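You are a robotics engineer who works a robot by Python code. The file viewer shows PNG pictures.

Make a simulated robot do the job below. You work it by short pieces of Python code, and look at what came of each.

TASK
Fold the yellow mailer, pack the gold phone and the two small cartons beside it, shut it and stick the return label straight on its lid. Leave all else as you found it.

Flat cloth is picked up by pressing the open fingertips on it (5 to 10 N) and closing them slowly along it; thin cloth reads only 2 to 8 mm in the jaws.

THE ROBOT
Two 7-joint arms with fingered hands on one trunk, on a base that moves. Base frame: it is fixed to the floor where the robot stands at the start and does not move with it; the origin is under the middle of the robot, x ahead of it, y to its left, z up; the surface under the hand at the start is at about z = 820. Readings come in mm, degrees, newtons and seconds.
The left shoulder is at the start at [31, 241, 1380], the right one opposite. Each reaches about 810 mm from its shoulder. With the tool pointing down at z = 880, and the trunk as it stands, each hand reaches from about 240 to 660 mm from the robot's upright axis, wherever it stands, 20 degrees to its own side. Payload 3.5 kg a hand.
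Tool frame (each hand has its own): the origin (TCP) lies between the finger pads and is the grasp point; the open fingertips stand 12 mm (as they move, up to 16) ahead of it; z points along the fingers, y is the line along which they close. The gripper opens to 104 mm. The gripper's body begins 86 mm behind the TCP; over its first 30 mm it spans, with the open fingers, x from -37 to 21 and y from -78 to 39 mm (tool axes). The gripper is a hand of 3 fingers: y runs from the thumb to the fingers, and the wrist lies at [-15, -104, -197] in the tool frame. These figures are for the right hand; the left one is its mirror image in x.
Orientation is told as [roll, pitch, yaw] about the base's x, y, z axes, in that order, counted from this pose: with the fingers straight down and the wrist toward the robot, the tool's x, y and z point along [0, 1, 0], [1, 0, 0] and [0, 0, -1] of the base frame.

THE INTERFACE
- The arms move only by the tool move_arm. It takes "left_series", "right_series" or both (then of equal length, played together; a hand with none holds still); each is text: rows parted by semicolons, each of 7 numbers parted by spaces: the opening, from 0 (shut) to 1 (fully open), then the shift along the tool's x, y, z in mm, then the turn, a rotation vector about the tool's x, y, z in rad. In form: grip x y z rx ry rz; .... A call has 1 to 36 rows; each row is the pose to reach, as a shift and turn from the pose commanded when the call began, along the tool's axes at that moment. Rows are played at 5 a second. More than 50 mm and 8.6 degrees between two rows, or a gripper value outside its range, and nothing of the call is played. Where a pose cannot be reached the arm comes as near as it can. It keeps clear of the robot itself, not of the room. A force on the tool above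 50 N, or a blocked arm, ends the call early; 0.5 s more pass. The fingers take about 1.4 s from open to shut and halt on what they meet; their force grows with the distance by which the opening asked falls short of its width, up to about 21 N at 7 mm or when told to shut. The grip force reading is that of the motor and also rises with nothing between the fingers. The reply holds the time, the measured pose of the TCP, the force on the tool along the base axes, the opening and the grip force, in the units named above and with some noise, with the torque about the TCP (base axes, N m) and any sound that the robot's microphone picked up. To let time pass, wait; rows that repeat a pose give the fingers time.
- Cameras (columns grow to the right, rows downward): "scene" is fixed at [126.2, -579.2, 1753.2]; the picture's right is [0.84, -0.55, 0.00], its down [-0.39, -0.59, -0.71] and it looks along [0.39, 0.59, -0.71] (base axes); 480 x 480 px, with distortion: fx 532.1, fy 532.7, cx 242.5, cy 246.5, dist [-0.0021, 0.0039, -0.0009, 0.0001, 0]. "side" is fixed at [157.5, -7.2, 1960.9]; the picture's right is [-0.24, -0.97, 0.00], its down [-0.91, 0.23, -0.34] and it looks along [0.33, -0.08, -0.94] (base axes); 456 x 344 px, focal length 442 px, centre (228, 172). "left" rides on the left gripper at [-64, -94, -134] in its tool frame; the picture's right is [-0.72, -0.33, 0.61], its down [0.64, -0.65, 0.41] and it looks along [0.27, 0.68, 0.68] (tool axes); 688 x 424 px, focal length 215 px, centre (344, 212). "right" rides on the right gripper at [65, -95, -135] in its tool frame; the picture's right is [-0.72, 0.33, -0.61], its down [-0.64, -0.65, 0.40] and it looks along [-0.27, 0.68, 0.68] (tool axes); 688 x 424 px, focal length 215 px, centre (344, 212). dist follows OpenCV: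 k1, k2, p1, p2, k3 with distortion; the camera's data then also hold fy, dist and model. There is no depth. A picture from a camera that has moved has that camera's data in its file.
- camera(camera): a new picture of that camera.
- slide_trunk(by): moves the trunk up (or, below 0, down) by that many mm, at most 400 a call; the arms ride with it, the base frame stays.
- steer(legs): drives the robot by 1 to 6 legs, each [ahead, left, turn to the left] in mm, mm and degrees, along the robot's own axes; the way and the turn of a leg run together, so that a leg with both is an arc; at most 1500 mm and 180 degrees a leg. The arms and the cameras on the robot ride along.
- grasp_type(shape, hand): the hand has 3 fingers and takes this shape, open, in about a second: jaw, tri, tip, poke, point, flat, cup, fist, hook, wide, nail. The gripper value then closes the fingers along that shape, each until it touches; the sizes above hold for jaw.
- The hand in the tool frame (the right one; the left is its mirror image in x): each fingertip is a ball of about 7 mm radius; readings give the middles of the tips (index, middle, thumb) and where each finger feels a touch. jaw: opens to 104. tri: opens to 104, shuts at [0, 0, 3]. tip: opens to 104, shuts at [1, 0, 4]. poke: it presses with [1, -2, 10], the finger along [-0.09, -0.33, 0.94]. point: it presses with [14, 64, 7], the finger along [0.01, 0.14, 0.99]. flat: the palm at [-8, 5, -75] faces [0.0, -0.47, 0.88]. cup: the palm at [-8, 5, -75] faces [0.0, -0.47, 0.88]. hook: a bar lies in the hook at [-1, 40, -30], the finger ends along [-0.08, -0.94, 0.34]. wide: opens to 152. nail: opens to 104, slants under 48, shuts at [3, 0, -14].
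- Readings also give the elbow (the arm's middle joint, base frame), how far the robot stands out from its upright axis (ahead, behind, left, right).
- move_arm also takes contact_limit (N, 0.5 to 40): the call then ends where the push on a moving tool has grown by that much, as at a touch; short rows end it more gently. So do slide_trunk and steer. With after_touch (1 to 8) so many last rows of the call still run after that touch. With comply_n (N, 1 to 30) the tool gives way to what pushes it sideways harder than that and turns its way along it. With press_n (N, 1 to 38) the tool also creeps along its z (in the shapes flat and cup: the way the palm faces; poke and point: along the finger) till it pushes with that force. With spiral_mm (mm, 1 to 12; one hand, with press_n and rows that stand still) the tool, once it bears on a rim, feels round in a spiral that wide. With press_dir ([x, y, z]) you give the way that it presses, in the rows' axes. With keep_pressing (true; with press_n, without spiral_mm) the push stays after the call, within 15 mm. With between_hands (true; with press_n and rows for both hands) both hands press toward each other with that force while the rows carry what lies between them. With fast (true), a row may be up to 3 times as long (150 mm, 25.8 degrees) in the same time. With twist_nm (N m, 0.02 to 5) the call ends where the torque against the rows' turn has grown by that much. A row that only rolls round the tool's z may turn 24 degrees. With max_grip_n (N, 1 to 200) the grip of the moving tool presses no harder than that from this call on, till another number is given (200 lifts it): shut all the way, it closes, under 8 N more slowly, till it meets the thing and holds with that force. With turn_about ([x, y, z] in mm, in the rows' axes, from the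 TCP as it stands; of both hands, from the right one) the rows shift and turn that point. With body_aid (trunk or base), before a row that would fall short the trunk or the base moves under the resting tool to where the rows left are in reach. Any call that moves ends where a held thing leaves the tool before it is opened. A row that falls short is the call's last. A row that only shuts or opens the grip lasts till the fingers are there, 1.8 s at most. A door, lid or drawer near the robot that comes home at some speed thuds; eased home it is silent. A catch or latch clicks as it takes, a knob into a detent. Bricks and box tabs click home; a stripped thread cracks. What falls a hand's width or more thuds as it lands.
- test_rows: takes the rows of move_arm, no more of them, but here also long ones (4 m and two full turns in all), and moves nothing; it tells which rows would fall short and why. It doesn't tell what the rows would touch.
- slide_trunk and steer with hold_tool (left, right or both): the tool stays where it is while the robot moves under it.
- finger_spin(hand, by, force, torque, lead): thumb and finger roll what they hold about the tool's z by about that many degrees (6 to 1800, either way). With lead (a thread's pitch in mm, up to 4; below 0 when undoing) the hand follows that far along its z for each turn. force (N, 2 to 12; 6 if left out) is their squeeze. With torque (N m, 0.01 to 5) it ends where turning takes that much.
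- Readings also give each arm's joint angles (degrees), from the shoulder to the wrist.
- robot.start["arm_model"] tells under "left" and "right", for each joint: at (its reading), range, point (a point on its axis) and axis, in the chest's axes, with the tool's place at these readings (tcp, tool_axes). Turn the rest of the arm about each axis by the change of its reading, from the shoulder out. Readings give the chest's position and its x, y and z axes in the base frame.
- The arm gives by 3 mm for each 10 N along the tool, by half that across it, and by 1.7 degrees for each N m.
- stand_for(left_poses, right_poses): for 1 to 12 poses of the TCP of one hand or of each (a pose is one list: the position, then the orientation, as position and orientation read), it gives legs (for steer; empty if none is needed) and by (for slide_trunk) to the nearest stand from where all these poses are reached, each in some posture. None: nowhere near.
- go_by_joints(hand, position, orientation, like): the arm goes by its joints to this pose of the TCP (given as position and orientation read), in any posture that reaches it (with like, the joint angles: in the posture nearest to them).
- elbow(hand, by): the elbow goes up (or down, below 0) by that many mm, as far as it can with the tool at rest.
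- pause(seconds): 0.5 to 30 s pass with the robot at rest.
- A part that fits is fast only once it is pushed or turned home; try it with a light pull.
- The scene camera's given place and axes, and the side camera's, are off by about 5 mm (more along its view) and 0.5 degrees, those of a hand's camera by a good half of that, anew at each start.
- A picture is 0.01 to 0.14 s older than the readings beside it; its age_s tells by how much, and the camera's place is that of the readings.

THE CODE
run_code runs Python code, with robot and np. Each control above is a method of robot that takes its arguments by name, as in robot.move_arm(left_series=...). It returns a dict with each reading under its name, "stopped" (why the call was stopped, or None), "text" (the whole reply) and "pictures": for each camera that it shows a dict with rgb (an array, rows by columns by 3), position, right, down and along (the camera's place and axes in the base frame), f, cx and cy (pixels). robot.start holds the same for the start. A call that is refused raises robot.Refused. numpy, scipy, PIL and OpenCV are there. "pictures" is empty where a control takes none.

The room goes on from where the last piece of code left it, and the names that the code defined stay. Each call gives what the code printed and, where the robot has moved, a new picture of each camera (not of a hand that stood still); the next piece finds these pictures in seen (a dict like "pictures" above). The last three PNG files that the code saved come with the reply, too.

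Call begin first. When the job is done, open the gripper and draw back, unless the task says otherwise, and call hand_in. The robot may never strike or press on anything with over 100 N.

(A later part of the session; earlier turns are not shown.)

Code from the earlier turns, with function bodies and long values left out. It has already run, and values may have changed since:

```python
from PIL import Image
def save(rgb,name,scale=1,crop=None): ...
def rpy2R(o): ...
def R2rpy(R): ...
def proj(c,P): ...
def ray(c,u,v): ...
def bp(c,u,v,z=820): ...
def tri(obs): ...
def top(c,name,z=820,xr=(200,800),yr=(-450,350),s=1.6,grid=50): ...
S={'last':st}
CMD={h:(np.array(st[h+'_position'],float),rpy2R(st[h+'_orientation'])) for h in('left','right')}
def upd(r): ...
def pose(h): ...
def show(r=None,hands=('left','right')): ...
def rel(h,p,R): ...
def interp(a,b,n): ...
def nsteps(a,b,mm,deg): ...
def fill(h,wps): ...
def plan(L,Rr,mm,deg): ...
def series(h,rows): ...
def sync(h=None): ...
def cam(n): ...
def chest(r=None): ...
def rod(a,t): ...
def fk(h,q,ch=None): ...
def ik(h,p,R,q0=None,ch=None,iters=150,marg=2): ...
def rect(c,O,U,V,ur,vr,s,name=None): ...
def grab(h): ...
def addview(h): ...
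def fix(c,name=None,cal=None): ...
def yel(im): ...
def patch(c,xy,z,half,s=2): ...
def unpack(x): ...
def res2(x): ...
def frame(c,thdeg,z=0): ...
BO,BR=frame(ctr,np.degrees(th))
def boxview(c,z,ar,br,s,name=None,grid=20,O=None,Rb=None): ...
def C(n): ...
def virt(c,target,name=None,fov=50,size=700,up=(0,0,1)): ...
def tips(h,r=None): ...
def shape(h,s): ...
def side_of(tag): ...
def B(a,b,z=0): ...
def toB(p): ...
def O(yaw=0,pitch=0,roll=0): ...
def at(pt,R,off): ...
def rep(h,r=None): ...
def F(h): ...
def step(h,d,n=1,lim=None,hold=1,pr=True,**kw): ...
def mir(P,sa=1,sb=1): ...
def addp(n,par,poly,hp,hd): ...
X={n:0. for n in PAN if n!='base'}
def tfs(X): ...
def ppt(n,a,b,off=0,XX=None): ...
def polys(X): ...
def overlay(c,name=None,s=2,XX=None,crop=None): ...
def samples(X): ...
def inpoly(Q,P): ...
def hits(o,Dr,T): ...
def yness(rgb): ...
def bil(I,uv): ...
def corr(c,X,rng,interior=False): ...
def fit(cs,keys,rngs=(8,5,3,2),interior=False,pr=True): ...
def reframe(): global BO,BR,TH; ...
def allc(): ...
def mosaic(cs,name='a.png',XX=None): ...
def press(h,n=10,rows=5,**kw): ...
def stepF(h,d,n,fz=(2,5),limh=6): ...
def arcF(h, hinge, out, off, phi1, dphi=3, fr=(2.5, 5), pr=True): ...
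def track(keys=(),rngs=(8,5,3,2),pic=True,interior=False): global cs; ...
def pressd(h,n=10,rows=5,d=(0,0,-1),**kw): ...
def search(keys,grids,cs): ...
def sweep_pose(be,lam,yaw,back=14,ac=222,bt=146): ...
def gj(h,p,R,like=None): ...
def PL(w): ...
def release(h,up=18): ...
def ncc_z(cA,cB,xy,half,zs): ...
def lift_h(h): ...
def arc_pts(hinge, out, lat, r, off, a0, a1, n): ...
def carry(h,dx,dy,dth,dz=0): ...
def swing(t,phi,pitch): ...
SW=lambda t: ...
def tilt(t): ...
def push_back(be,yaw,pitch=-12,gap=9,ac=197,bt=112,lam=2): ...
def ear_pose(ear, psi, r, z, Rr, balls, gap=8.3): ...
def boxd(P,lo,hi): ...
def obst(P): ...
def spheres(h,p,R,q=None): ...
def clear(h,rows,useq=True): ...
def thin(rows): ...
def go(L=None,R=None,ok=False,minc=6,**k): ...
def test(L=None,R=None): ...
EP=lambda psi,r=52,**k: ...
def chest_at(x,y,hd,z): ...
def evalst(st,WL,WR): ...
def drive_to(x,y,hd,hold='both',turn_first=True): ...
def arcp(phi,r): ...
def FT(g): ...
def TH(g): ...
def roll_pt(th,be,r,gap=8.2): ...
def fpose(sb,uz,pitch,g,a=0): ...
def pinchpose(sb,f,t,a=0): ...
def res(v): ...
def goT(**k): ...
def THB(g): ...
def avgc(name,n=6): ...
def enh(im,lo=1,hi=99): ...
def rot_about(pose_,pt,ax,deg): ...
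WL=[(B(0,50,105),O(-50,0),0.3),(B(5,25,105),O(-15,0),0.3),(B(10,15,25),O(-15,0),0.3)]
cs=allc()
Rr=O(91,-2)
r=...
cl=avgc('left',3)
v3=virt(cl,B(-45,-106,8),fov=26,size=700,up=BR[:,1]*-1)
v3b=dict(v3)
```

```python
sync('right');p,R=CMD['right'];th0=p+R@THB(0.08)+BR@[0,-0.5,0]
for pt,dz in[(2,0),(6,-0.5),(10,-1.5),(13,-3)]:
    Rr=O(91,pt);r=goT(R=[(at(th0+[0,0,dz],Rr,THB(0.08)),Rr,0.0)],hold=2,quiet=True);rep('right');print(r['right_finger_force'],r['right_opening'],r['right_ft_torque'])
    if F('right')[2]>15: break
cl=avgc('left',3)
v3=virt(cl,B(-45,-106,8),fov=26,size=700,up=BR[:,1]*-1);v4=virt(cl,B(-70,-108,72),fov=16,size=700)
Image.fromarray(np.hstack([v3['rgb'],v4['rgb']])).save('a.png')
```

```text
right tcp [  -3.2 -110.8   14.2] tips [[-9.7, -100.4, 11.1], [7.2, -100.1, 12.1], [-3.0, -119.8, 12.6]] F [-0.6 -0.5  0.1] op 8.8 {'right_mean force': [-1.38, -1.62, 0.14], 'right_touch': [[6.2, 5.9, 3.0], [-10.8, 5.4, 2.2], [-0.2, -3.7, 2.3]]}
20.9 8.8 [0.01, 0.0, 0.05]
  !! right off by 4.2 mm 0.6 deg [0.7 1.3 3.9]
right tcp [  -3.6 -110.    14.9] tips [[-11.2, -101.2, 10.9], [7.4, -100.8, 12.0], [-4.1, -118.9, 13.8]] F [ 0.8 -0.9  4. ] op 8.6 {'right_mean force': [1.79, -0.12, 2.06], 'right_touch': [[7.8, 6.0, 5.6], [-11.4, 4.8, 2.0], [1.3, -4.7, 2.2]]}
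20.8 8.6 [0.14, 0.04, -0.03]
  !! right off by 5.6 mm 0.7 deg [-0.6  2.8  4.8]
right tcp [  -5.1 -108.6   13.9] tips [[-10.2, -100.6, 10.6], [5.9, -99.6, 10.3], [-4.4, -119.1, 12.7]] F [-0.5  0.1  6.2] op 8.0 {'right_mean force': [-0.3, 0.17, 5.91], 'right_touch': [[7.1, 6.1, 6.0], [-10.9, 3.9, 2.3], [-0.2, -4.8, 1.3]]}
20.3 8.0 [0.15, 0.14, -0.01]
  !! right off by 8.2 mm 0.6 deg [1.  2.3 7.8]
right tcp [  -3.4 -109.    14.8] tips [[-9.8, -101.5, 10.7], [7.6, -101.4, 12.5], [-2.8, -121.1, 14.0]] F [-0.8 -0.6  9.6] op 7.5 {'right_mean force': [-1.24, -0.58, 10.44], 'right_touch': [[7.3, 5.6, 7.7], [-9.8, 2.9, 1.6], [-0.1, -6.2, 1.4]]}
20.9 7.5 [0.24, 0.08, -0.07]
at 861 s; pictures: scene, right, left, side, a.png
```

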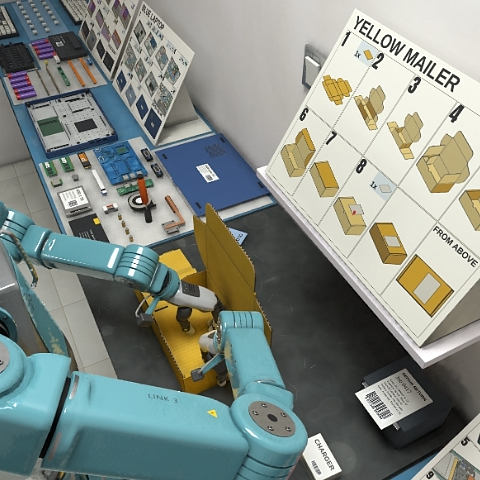

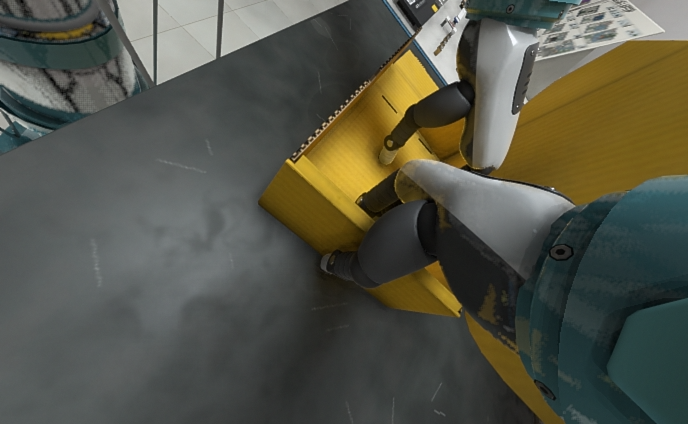

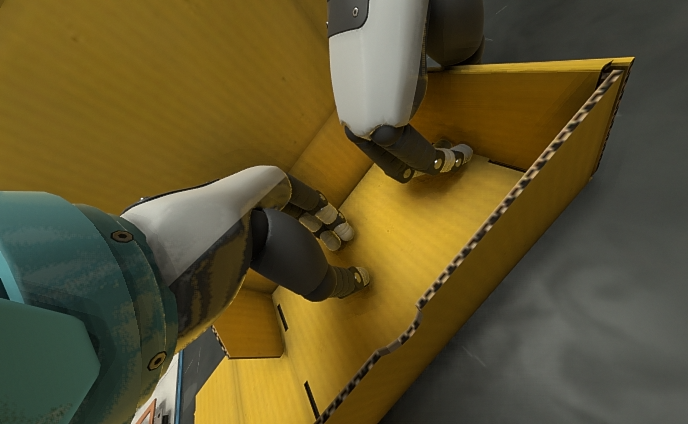

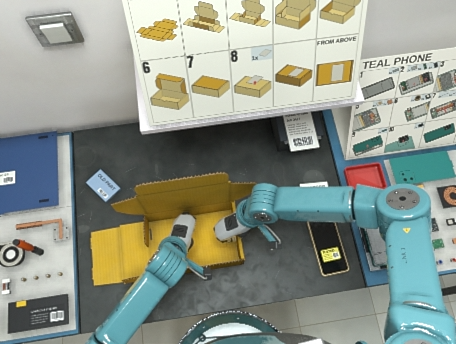

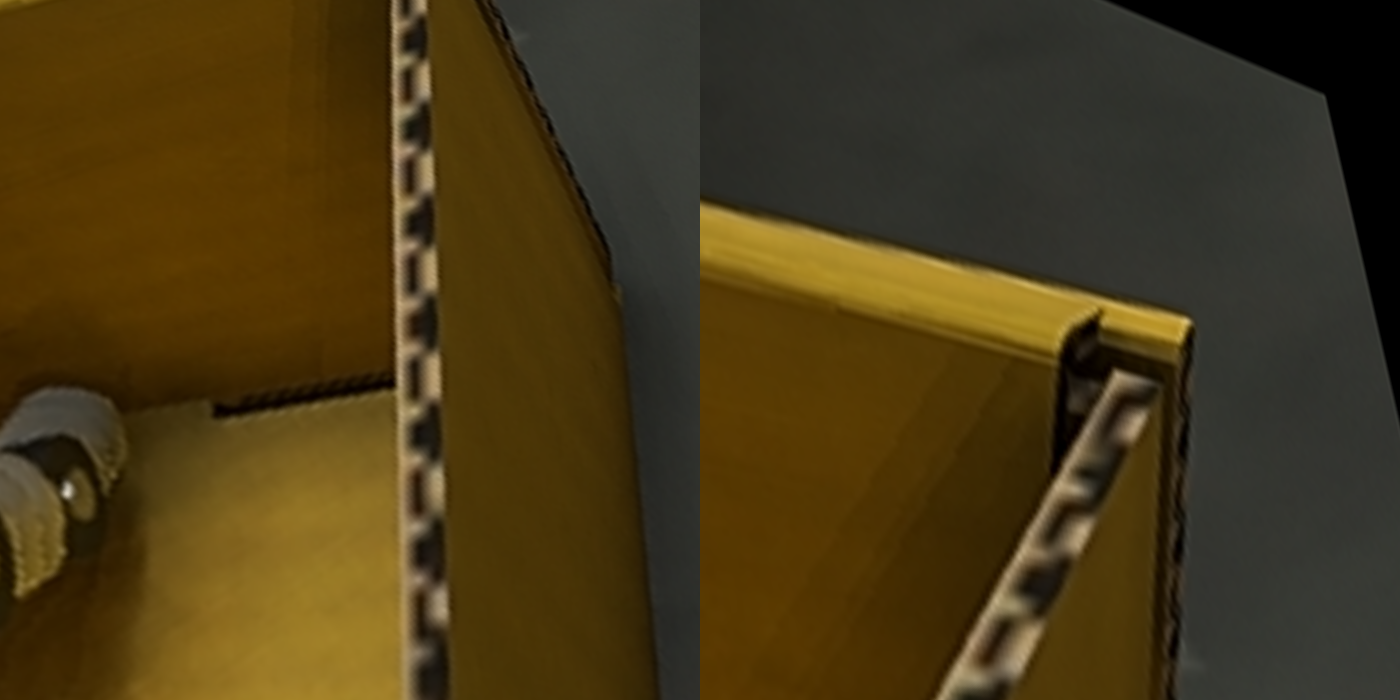

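```python
r=goT(R=[(B(-3,-111.5,16),O(91,3),0.15)],hold=2,quiet=True)
r=goT(R=[(B(12,-111.5,24),O(90,-6),0.15)],hold=2,quiet=True,mm=8)
r=goT(R=[(None,None,0.0)],hold=5,quiet=True,max_grip_n=7);rep('right');print(r['right_finger_force'])
release('left',25)
go(L=[(B(0,30,110),O(-30,0),0.3),(B(-60,0,125),O(-50,0),0.3)],quiet=True)
shape('left','point');sync('left');print(S['last']['left_fingertips'])
cs=allc();fit(cs,['x','y','th','back','lid','front'],(4,3,2));reframe()
PI_L=np.array(S['last']['left_fingertips'][0])
Rl=O(-55,0)
WL=[(at(B(-48,-80,125),Rl,PI_L),Rl),(at(B(-48,-108.5,100),Rl,PI_L),Rl),(at(B(-48,-108.5,80),Rl,PI_L),Rl)]
test(L=WL)
```

```text
right tcp [  12.4 -110.8   25.9] tips [[6.2, -98.3, 24.4], [23.3, -97.5, 23.5], [13.1, -120.1, 22.6]] F [-1.2 -3.2 -0.3] op 10.5 {'right_mean force': [-0.65, -1.41, 0.07], 'right_touch': [[6.1, 5.2, 2.7], [-10.8, 6.1, 1.9], [0.4, -2.3, 2.9]]}
7.3
[[-14.6, 64.7, -1.1], [10.5, -7.8, -54.5], [-19.2, 33.0, -27.4]]
fit {'x': 396.1, 'y': 16.8, 'th': -4.8, 'back': 90.4, 'lid': -2.1, 'front': 92.3} [208, 222, 105, 111] med 0.38
left clearance (122.4, 'table', 'palm', 3)
['every row is in reach']
at 870 s; pictures: scene, right, left, side
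```

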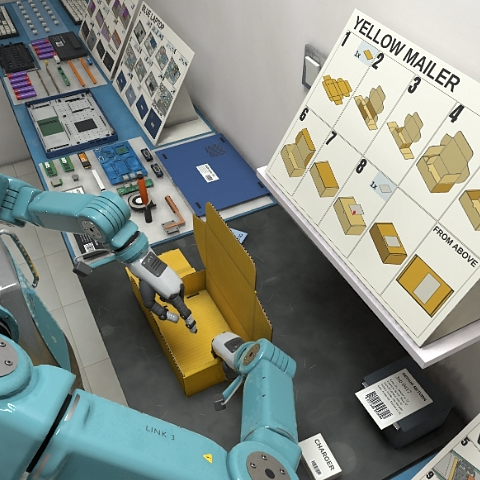

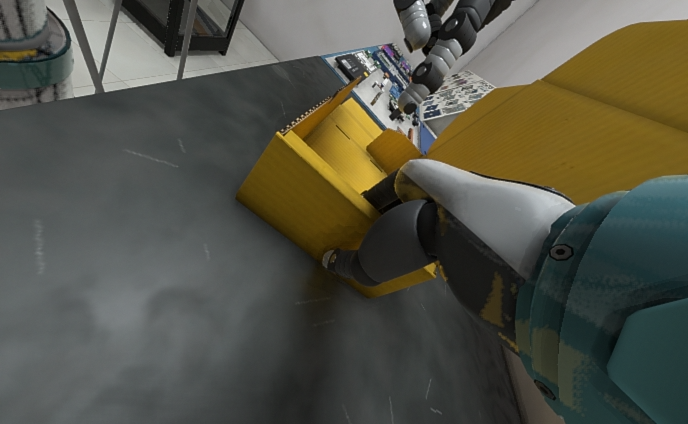

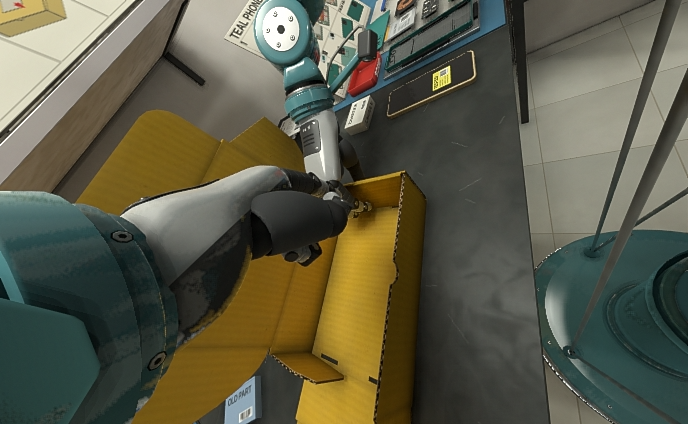

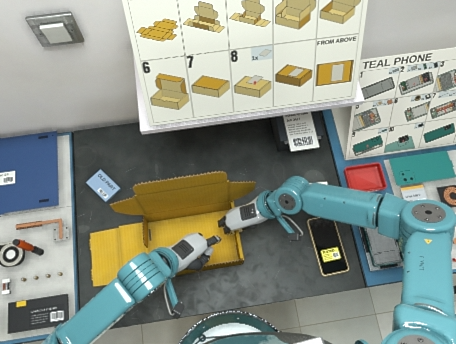

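```python
X.update(stripR=75,inR=105,sideR=86)
fit(cs,['x','y','th','back','lid','front','sideR'],(4,3,2));reframe()
tp=toB(ppt('inR',-48,-192.5,0));print(tp)
go(L=[(at(B(-48,-80,125),Rl,PI_L),Rl),(at(B(-48,tp[1]-0.5,90),Rl,PI_L),Rl)],quiet=True,hold=2);rep('left');rep('right')
cs=allc();d={c['name']:c for c in cs};fit(cs,['x','y','th','sideR'],(3,2))
v1=virt(d['left'],B(-50,-110,76),fov=22);v2=virt(d['right'],B(-50,-110,76),fov=30)
Image.fromarray(np.hstack([overlay(v1,s=1),overlay(v2,s=1)])).save('a.png')
```

```text
fit {'x': 396.1, 'y': 17.1, 'th': -4.9, 'back': 90.4, 'lid': -2.1, 'front': 92.4, 'sideR': 89.3} [205, 227, 105, 112] med 0.35
[ -48.  -109.6   74.6]
left tcp [-71.3 -49.9  88.6] tips [[-47.1, -108.1, 88.4], [-66.7, -38.8, 145.4], [-67.5, -85.0, 114.7]] F [-0.3  0.5 -0.3] op 95.9 {'left_mean force': [0.1, -0.19, -0.57]}
right tcp [  11.6 -115.4   25.7] tips [[5.6, -102.8, 24.2], [22.7, -102.2, 23.4], [11.4, -123.3, 23.7]] F [ 0.7 -0.1  0. ] op 10.2 {'right_mean force': [-0.01, 0.2, -0.03], 'right_touch': [[5.6, 7.7, 2.7], [-11.0, 7.3, 1.6], [-0.3, -1.7, 3.2]]}
fit {'x': 396.2, 'y': 16.8, 'th': -4.8, 'sideR': 89.9} [188, 163, 49, 92] med 0.44
at 871 s; pictures: scene, left, side, a.png
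```

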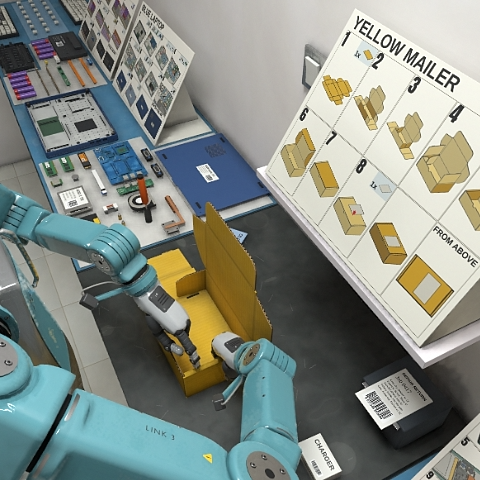

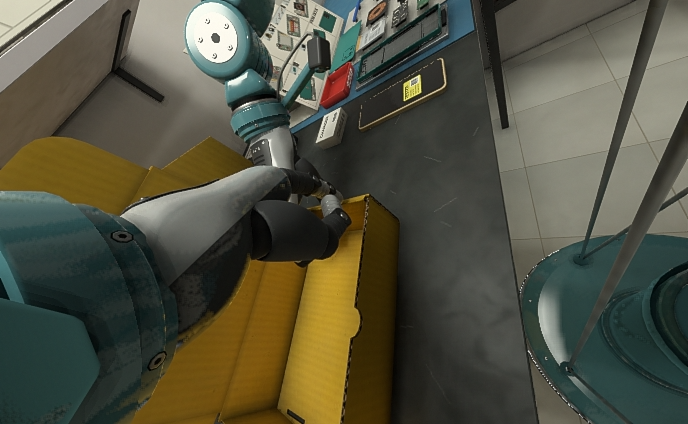

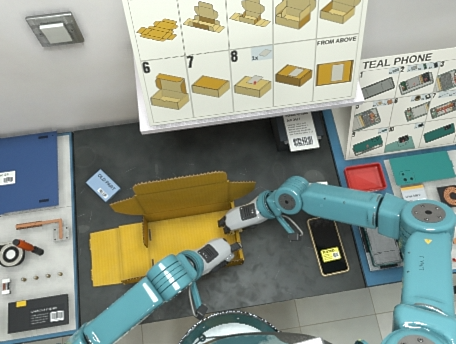

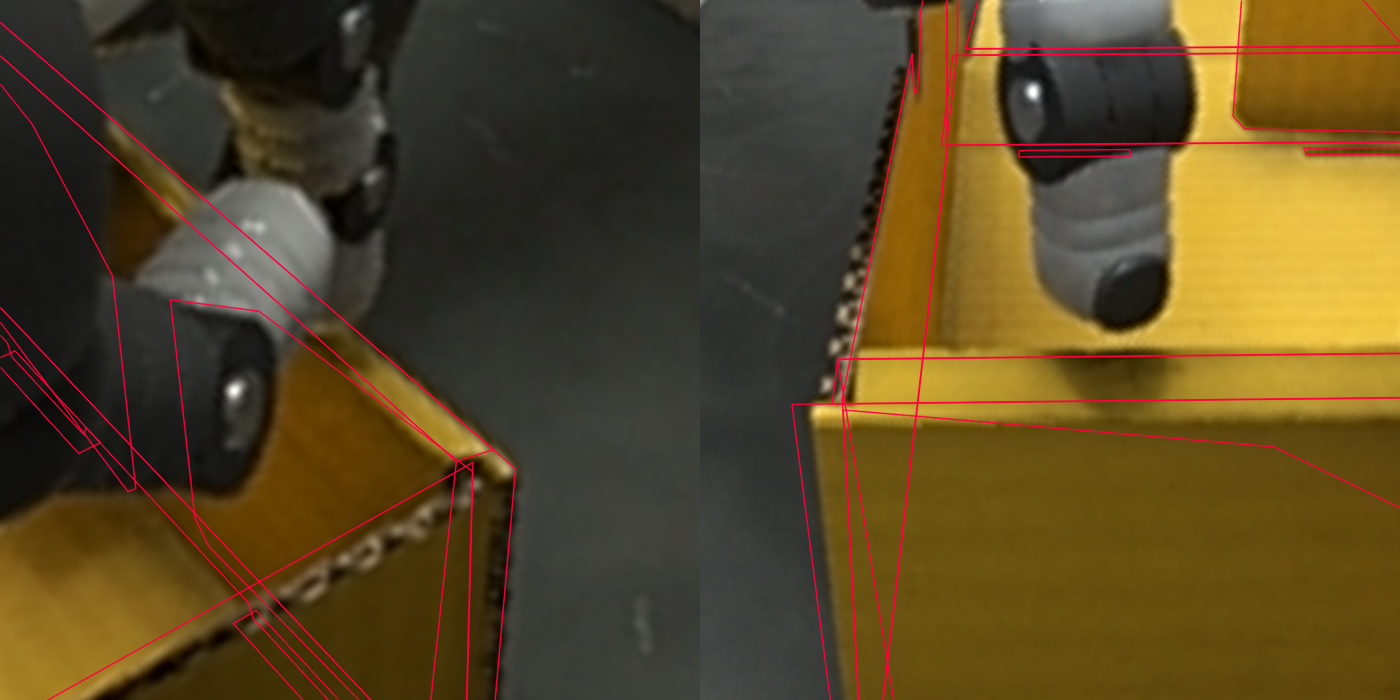

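```python
step('left',[0,-2,0],1)
step('left',[0,0,-1.5],8,lim=4,hold=1)
for i in range(7):
    r=goT(L=[(CMD['left'][0]+[0,0,-1.5],)],hold=2,quiet=True);rep('left');print('   R',F('right'),r['right_opening'])
    if F('left')[2]>24 or F('left')[2]<1.5: break
cs=allc();d={c['name']:c for c in cs}
v1=virt(d['left'],B(-65,-110,74),fov=16);v2=virt(d['right'],B(-50,-110,76),fov=30)
Image.fromarray(np.hstack([v1['rgb'],v2['rgb']])).save('a.png')
```

```text
cmd [-73.2 -50.7  88.9] meas [-71.4 -51.2  89.2] F [-0.8 -0.6  0.9] []
 cmd [-73.2 -50.7  87.4] meas [-72.5 -52.   88.4] F [ 0.8 -0.4  0.2] []
 cmd [-73.2 -50.7  85.9] meas [-72.5 -51.5  85.5] F [ 0.3 -0.3 -0.6] []
 cmd [-73.2 -50.7  84.4] meas [-72.2 -51.8  84.5] F [0.8 1.  0. ] []
 cmd [-73.2 -50.7  82.9] meas [-72.1 -49.9  82.8] F [0.1 0.  0.2] []
 cmd [-73.2 -50.7  81.4] meas [-72.1 -50.9  82.3] F [-0.7  0.1  2.1] [[[-14.2, 63.0, 5.8], None, None]]
 cmd [-73.2 -50.7  79.9] meas [-72.4 -51.3  80.1] F [0.1 0.5 3.1] [[[-14.1, 62.2, 4.7], None, None]]
 cmd [-73.2 -50.7  78.4] meas [-72.8 -51.5  80.1] F [-1.3  1.2  4.5] [[[-13.0, 62.8, 4.8], None, None]]
  !! left off by 4.2 mm 0.6 deg [ 1.9 -2.5  2.8]
left tcp [-71.  -53.1  79.7] tips [[-45.8, -113.6, 80.7], [-66.9, -41.3, 136.4], [-67.5, -87.9, 106.3]] F [-1.2 -0.2  5.8] op 0.1 {'left_mean force': [-0.78, 0.22, 5.18], 'left_touch': [[-12.5, 62.4, 4.1], None, None]}
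   R [1.2 0.  0.8] 8.4
  !! left off by 3.0 mm 0.9 deg [ 1.7 -0.7  2.4]
left tcp [-71.4 -51.3  77.8] tips [[-46.0, -111.5, 79.9], [-67.2, -39.3, 134.4], [-67.8, -86.0, 104.5]] F [-0.1 -1.8  5.3] op 95.7 {'left_mean force': [-0.6, -1.4, 6.55], 'left_touch': [[-11.6, 62.4, 3.7], None, None]}
   R [0.2 1.4 0.2] 8.4
  !! left off by 5.1 mm 1.4 deg [ 1.6 -2.5  4.1]
left tcp [-71.3 -53.1  78. ] tips [[-46.5, -112.2, 79.1], [-67.3, -40.6, 134.6], [-67.9, -87.6, 105.0]] F [-1.8 -1.4  8.3] op 0.3 {'left_mean force': [-0.92, -1.06, 9.26], 'left_touch': [[-13.6, 61.4, 4.4], None, None]}
   R [ 0.4  0.3 -0.2] 8.3
  !! left off by 4.8 mm 1.5 deg [ 0.9 -2.4  4. ]
left tcp [-72.1 -53.1  76.4] tips [[-45.5, -112.5, 78.2], [-68.1, -40.5, 132.9], [-68.6, -87.5, 103.5]] F [-0.4 -2.4  9.6] op 0.3 {'left_mean force': [-0.53, -1.46, 10.07], 'left_touch': [[-12.3, 62.8, 2.9], None, None]}
   R [0.9 0.1 0.7] 8.3
  !! left off by 7.2 mm 1.7 deg [ 0.7 -3.3  6.4]
left tcp [-72.2 -54.   77.3] tips [[-47.0, -113.0, 79.4], [-68.4, -41.2, 133.8], [-69.0, -88.4, 104.5]] F [-1.4 -0.5 12.8] op 0.3 {'left_mean force': [-0.58, -1.59, 11.6], 'left_touch': [[-12.9, 60.9, 2.8], None, None]}
   R [ 0.  -0.4 -0.4] 8.3
  !! left off by 9.3 mm 1.8 deg [ 3.3 -3.2  8.1]
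left tcp [-69.6 -53.7  77.5] tips [[-44.2, -112.6, 79.7], [-65.9, -40.8, 134.0], [-66.3, -88.0, 104.7]] F [-1.6 -0.5 14.2] op 0.3 {'left_mean force': [-1.09, -0.78, 13.66], 'left_touch': [[-13.0, 61.1, 2.8], None, None]}
   R [-0.1 -0.5  0.9] 8.3
  !! left off by 9.5 mm 2.2 deg [ 2.  -3.3  8.7]
left tcp [-70.9 -53.9  76.6] tips [[-45.6, -112.8, 79.2], [-67.2, -40.7, 133.0], [-67.6, -88.0, 104.1]] F [-0.3 -1.1 14.9] op 0.3 {'left_mean force': [-1.79, -1.19, 14.7], 'left_touch': [[-12.4, 61.9, 3.1], None, None]}
   R [ 1.3  0.4 -0.2] 8.3
at 882 s; pictures: scene, left, side, a.png
```

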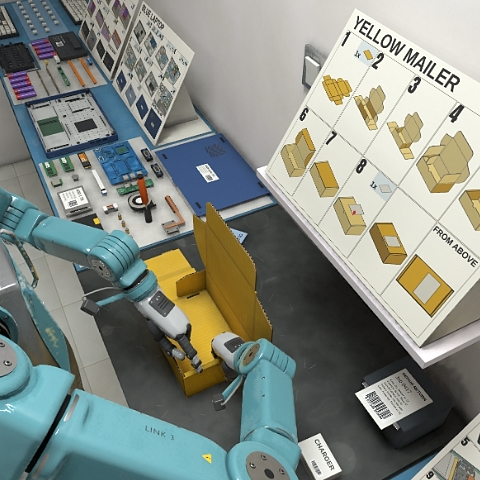

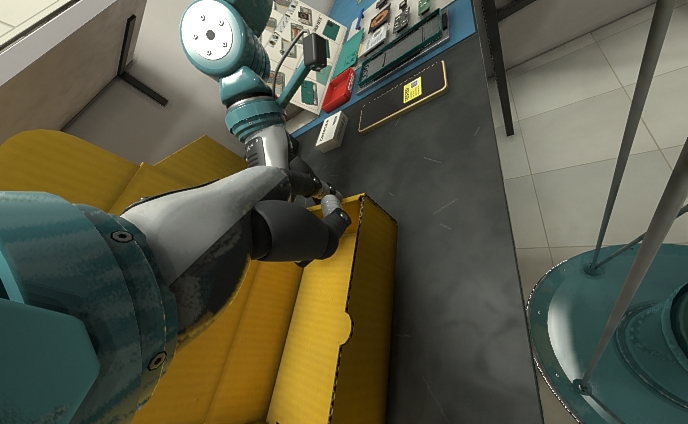

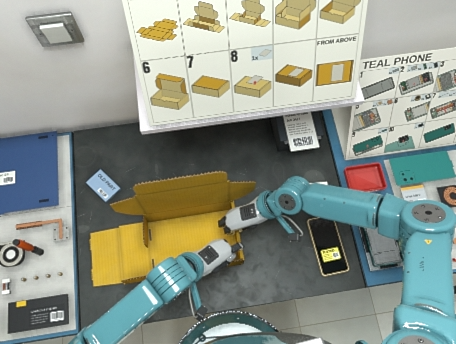

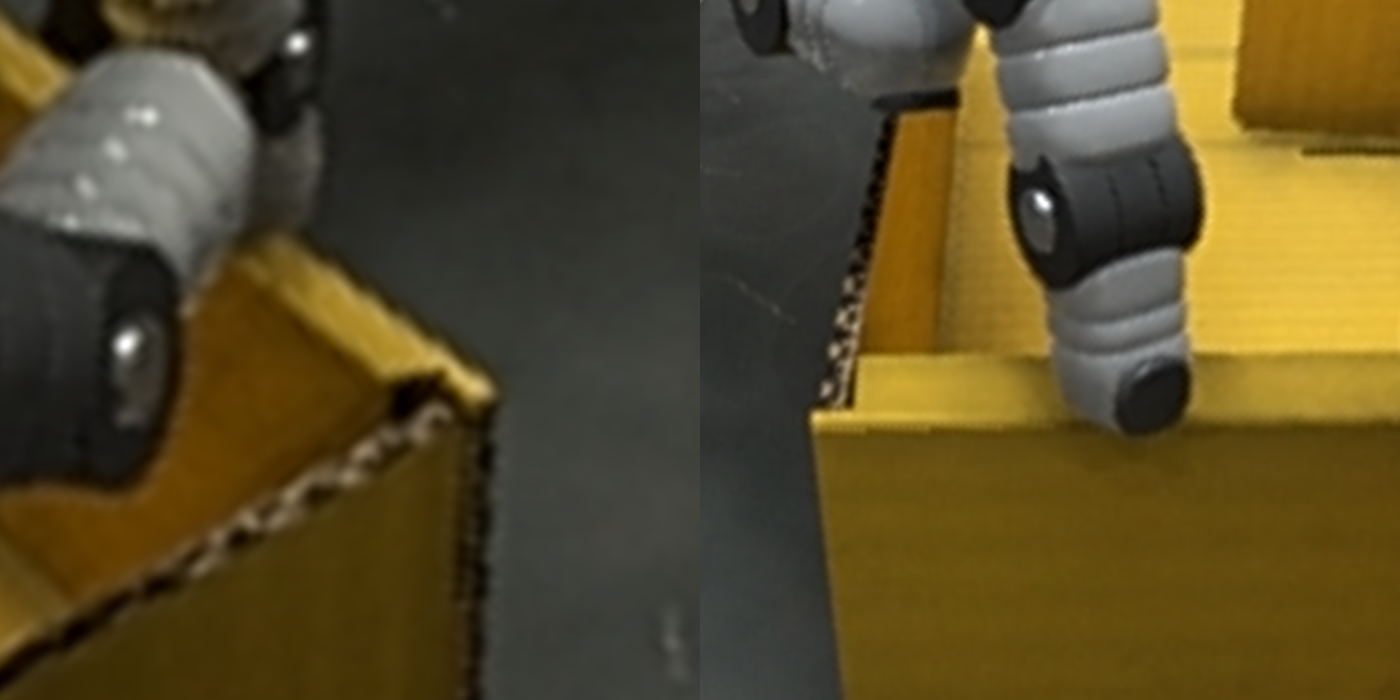

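```python
sync('left')
r=goT(L=[(CMD['left'][0]+[0,0,4],)],hold=1,quiet=True)
r=goT(L=[(CMD['left'][0]+BR@[-1.5,5,0],),(CMD['left'][0]+BR@[-1.5,5,-3],)],hold=1,quiet=True);rep('left')
for n in(12,20,28):
    r=goT(L=[(None,)],hold=6,quiet=True,press_n=n,keep_pressing=True,press_dir=[0,0,1]);rep('left');print('   R',F('right'),r['right_opening'])
    if toB(tips('left'))[0][2]<72: break
cs=allc();d={c['name']:c for c in cs}
v1=virt(d['left'],B(-65,-110,74),fov=16);v2=virt(d['right'],B(-50,-110,76),fov=30)
Image.fromarray(np.hstack([v1['rgb'],v2['rgb']])).save('a.png')
```

```text
!! left off by 3.9 mm 0.6 deg [-0.2 -0.9 -3.8]
left tcp [-71.6 -49.6  76.6] tips [[-46.2, -107.7, 79.3], [-68.0, -36.8, 133.1], [-68.3, -83.9, 103.8]] F [ 0.4 -2.9 10.5] op 95.8 {'left_touch': [[-12.0, 61.2, 2.8], None, None]}
left tcp [-71.6 -49.3  76.8] tips [[-46.7, -108.9, 78.6], [-68.0, -36.4, 133.3], [-68.2, -83.6, 104.1]] F [ 1.  -2.4 11.6] op 95.8 {'left_mean force': [0.69, -2.25, 12.45], 'left_touch': [[-11.8, 61.0, 3.9], None, None]}
   R [-1.4  1.6 -0.6] 8.2
left tcp [-73.8 -47.1  62.3] tips [[-52.2, -100.3, 59.4], [-69.3, -35.7, 119.1], [-70.1, -82.1, 88.6]] F [-1.3 -2.8  2.2] op 95.8 {'left_mean force': [-0.43, -1.94, 11.17], 'left_touch': [[-8.0, 52.4, -5.6], None, None]}
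   R [0.2 1.6 0. ] 8.2
at 887 s; pictures: scene, left, side, a.png
```

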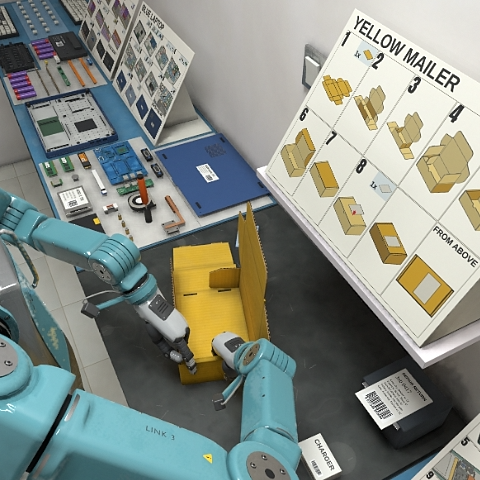

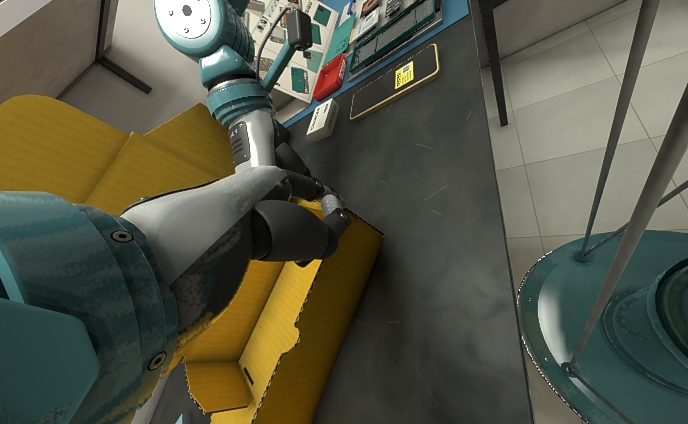

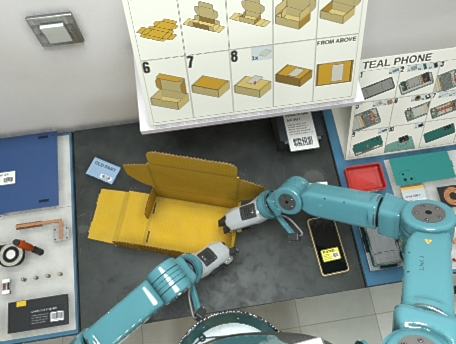

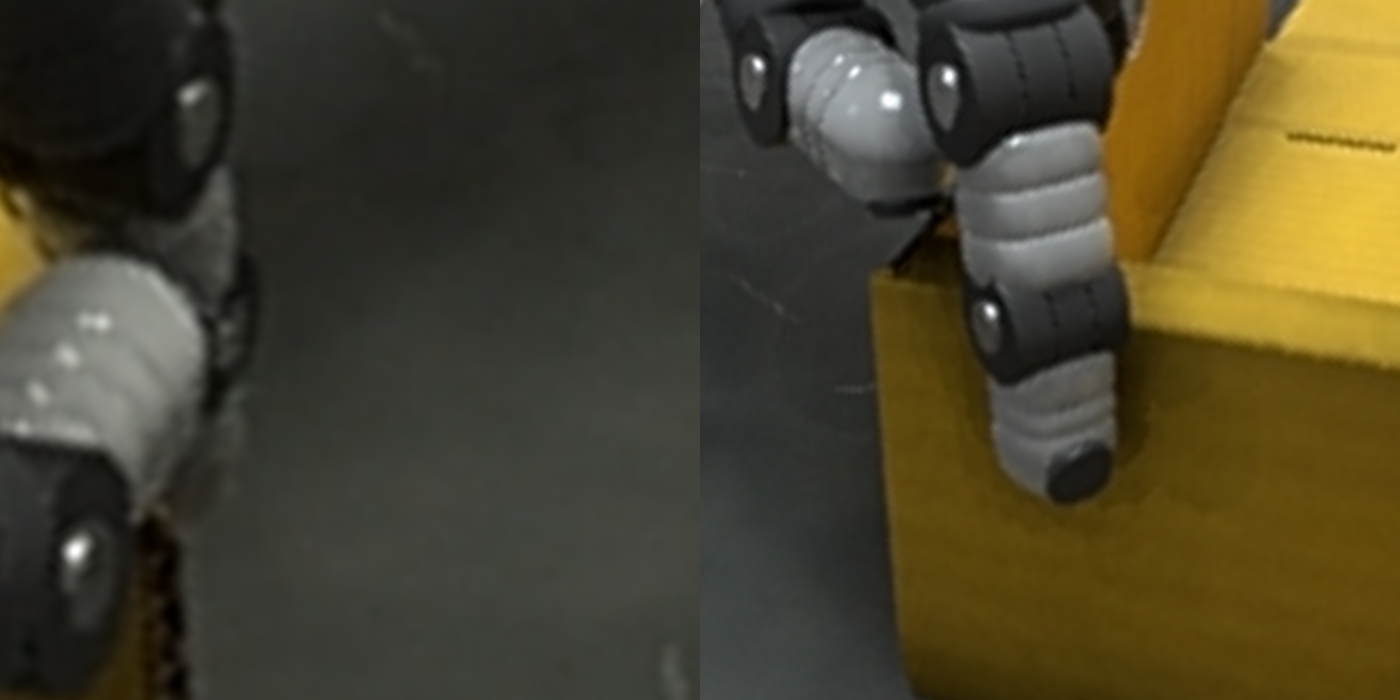

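```python
sync('left');p,R=CMD['left']
go(L=[(p+BR@[-3,-3,12],),(p+BR@[-3,-3,45],),(p+BR@[-20,40,70],)],quiet=True,mm=12,hold=1)
X.update(x=436,y=12,th=-23)
track(['back','front','lid','sideR'],(20,14,10,6,4,2));rep('right')
```

```text
fit {'x': 423.2, 'y': 14.4, 'th': -17.8, 'back': 89.6, 'front': 91.5, 'lid': -2.9, 'sideR': 88.9} [230, 210, 96, 118] med 0.46
right tcp [  11.9 -113.7   25.6] tips [[5.3, -100.3, 23.5], [24.1, -102.1, 23.4], [11.8, -121.6, 21.3]] F [1.2 0.2 0.1] op 8.1 {'right_touch': [[6.6, 9.2, 2.2], [-9.8, 5.0, 2.0], [-1.2, -1.9, 2.5]]}
at 890 s; pictures: scene, left, side, a.png
```

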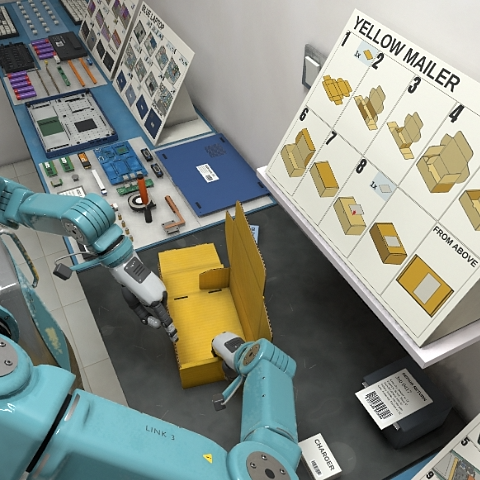

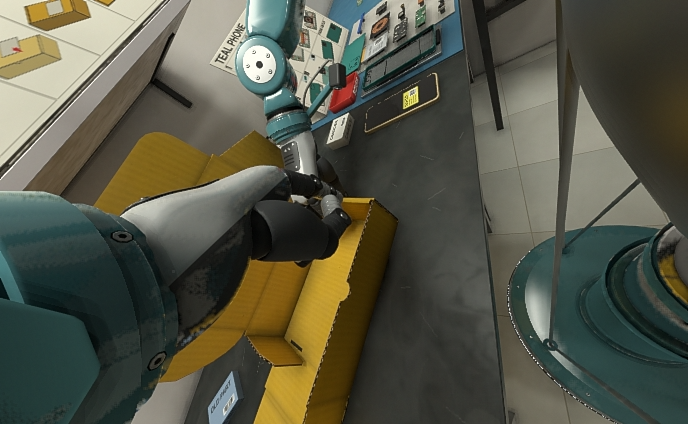

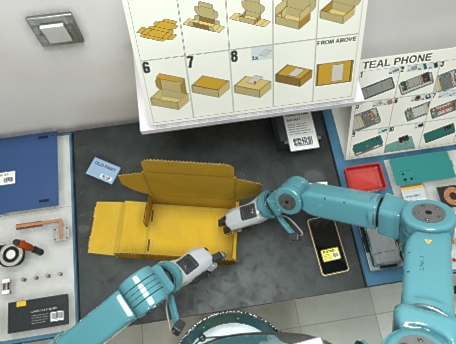

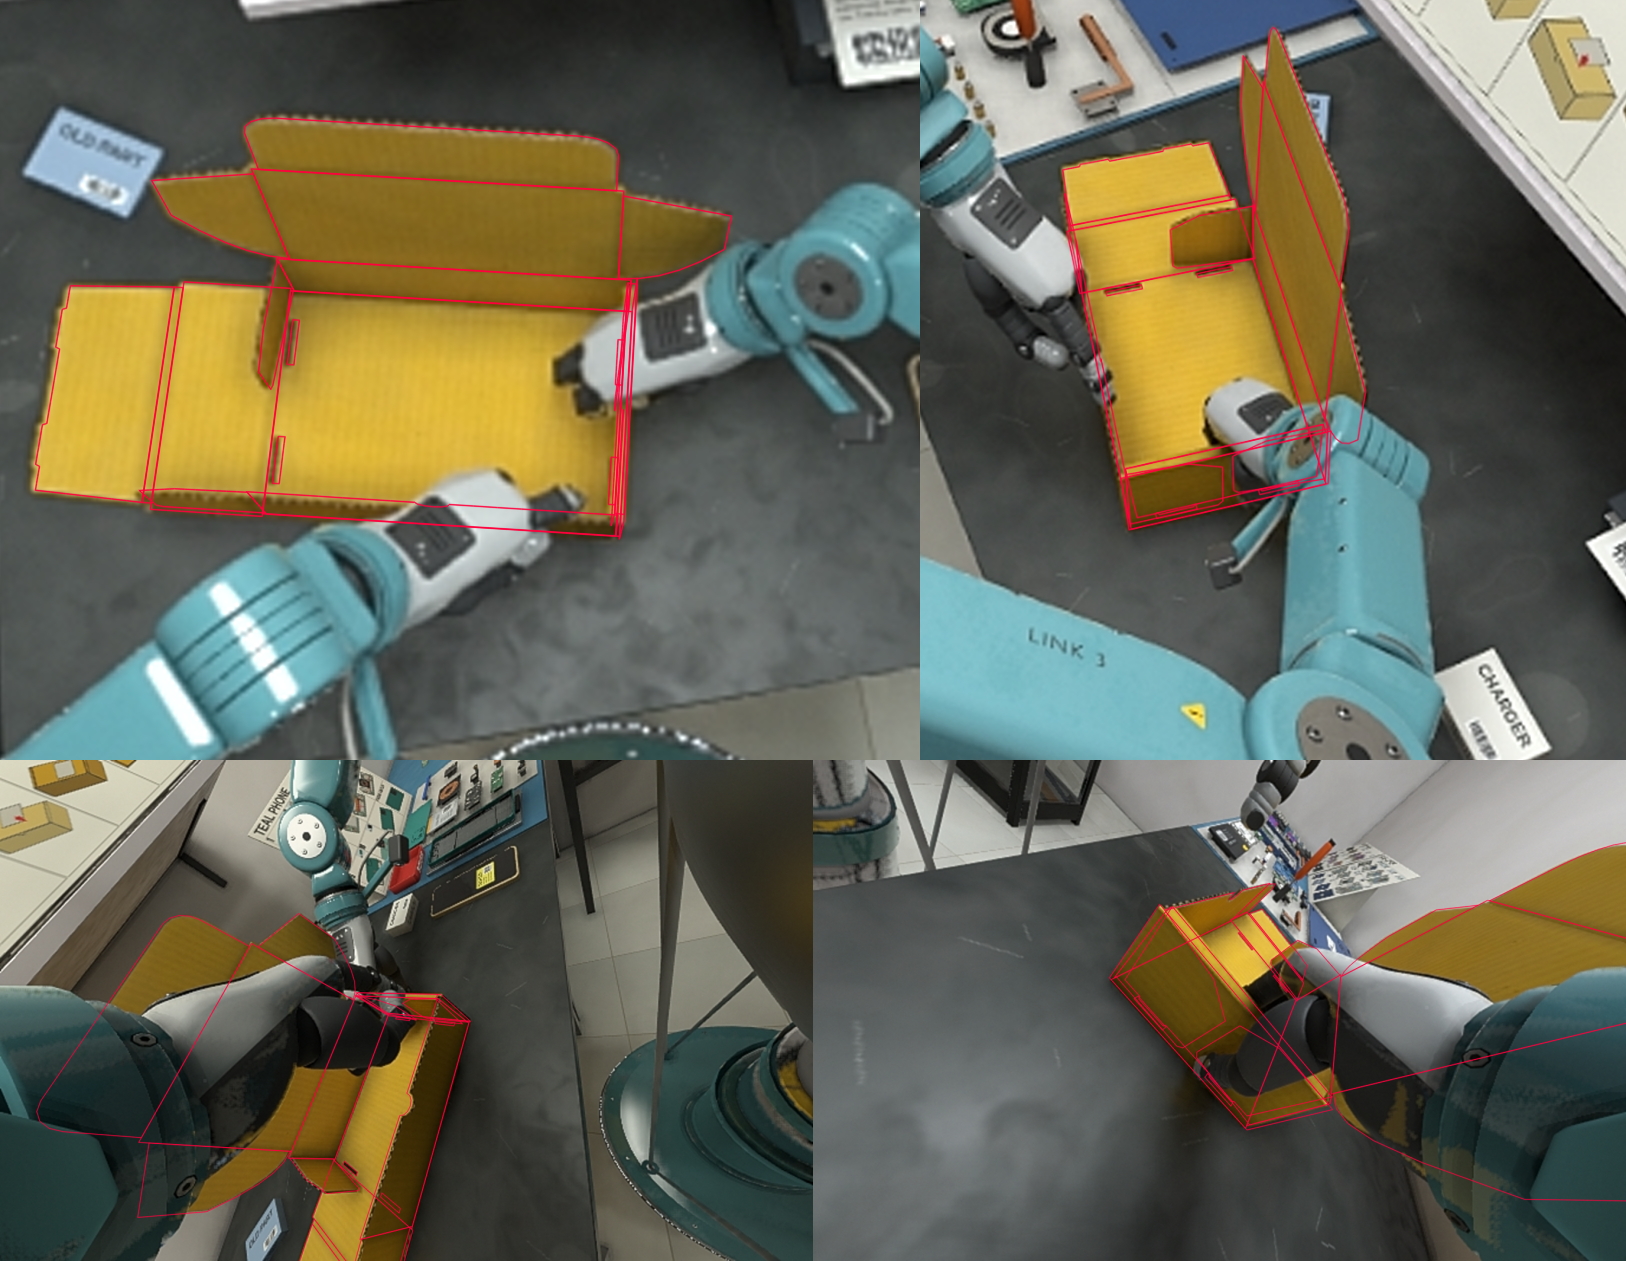

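```python
reframe();sync('right')
go(L=[(B(-50,60,150),O(-60,0))],quiet=True)
shape('left','jaw');sync('left')
r=goT(R=[(B(12,-113,25),O(88,-3),0.0)],hold=3,quiet=True,max_grip_n=16);rep('right')
r=goT(R=[carry('right',395-X['x'],-35-X['y'],-4-X['th'],0.5)],mm=8,deg=2,hold=2,quiet=True)
X.update(x=395,y=-35,th=-4)
track(['back','front','lid','sideR'],(14,10,6,4,2),pic=False);reframe();rep('right')
go(L=[(B(0,46,110),O(-85,0),0.75),(B(5,46,15),O(-85,0),0.75)],quiet=True,hold=1);press('left',16,8)
track(['back','front','lid','sideR'],(4,3,2));reframe();rep('right')
```

```text
!! left off by 3.4 mm 0.2 deg [-0.3  2.9  1.7]
right tcp [  11.6 -113.2   24. ] tips [[4.7, -102.8, 21.4], [22.9, -101.8, 22.5], [13.3, -121.8, 20.8]] F [-1.6  0.1  2.6] op 7.0 {'right_mean force': [-0.52, 0.42, 2.34], 'right_touch': [[5.2, 5.8, 2.9], [-12.0, 6.6, 3.1], [-0.5, -3.8, 2.6]]}
fit {'x': 404.9, 'y': -34.8, 'th': -9.3, 'back': 88.8, 'front': 92.1, 'lid': -2.3, 'sideR': 89.3} [235, 239, 173, 112] med 0.38
right tcp [  12.3 -113.3   25. ] tips [[5.1, -102.8, 23.3], [22.9, -101.6, 22.2], [11.8, -121.5, 21.5]] F [ 0.6 -0.  -0.5] op 5.9 {'right_mean force': [0.07, 0.01, 0.2], 'right_touch': [[6.8, 6.4, 3.4], [-11.0, 6.1, 2.9], [0.4, -3.1, 3.1]]}
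left tcp [ 4.4 41.9 14.2] tips [[3.1, -4.6, 10.2], [19.1, -3.3, 10.2], [0.4, 88.5, 11.7]] F [-4.   3.6 16.6] op 78.1 {'left_mean force': [-2.51, 2.62, 15.27], 'left_touch': [None, [9.0, 45.9, 12.3], [-3.6, -53.5, 11.1]]}
fit {'x': 404.3, 'y': -36.3, 'th': -9.0, 'back': 87.9, 'front': 91.9, 'lid': -1.2, 'sideR': 89.9} [217, 210, 130, 98] med 0.45
right tcp [  11.7 -112.    25. ] tips [[4.5, -101.4, 23.3], [22.4, -100.4, 22.2], [11.2, -120.1, 21.5]] F [ 2.  -1.   0.9] op 5.8 {'right_mean force': [1.46, -0.32, 0.14], 'right_touch': [[6.9, 6.1, 2.8], [-10.8, 6.2, 2.9], [-0.3, -2.7, 2.5]]}
at 904 s; pictures: scene, right, left, side, a.png
```

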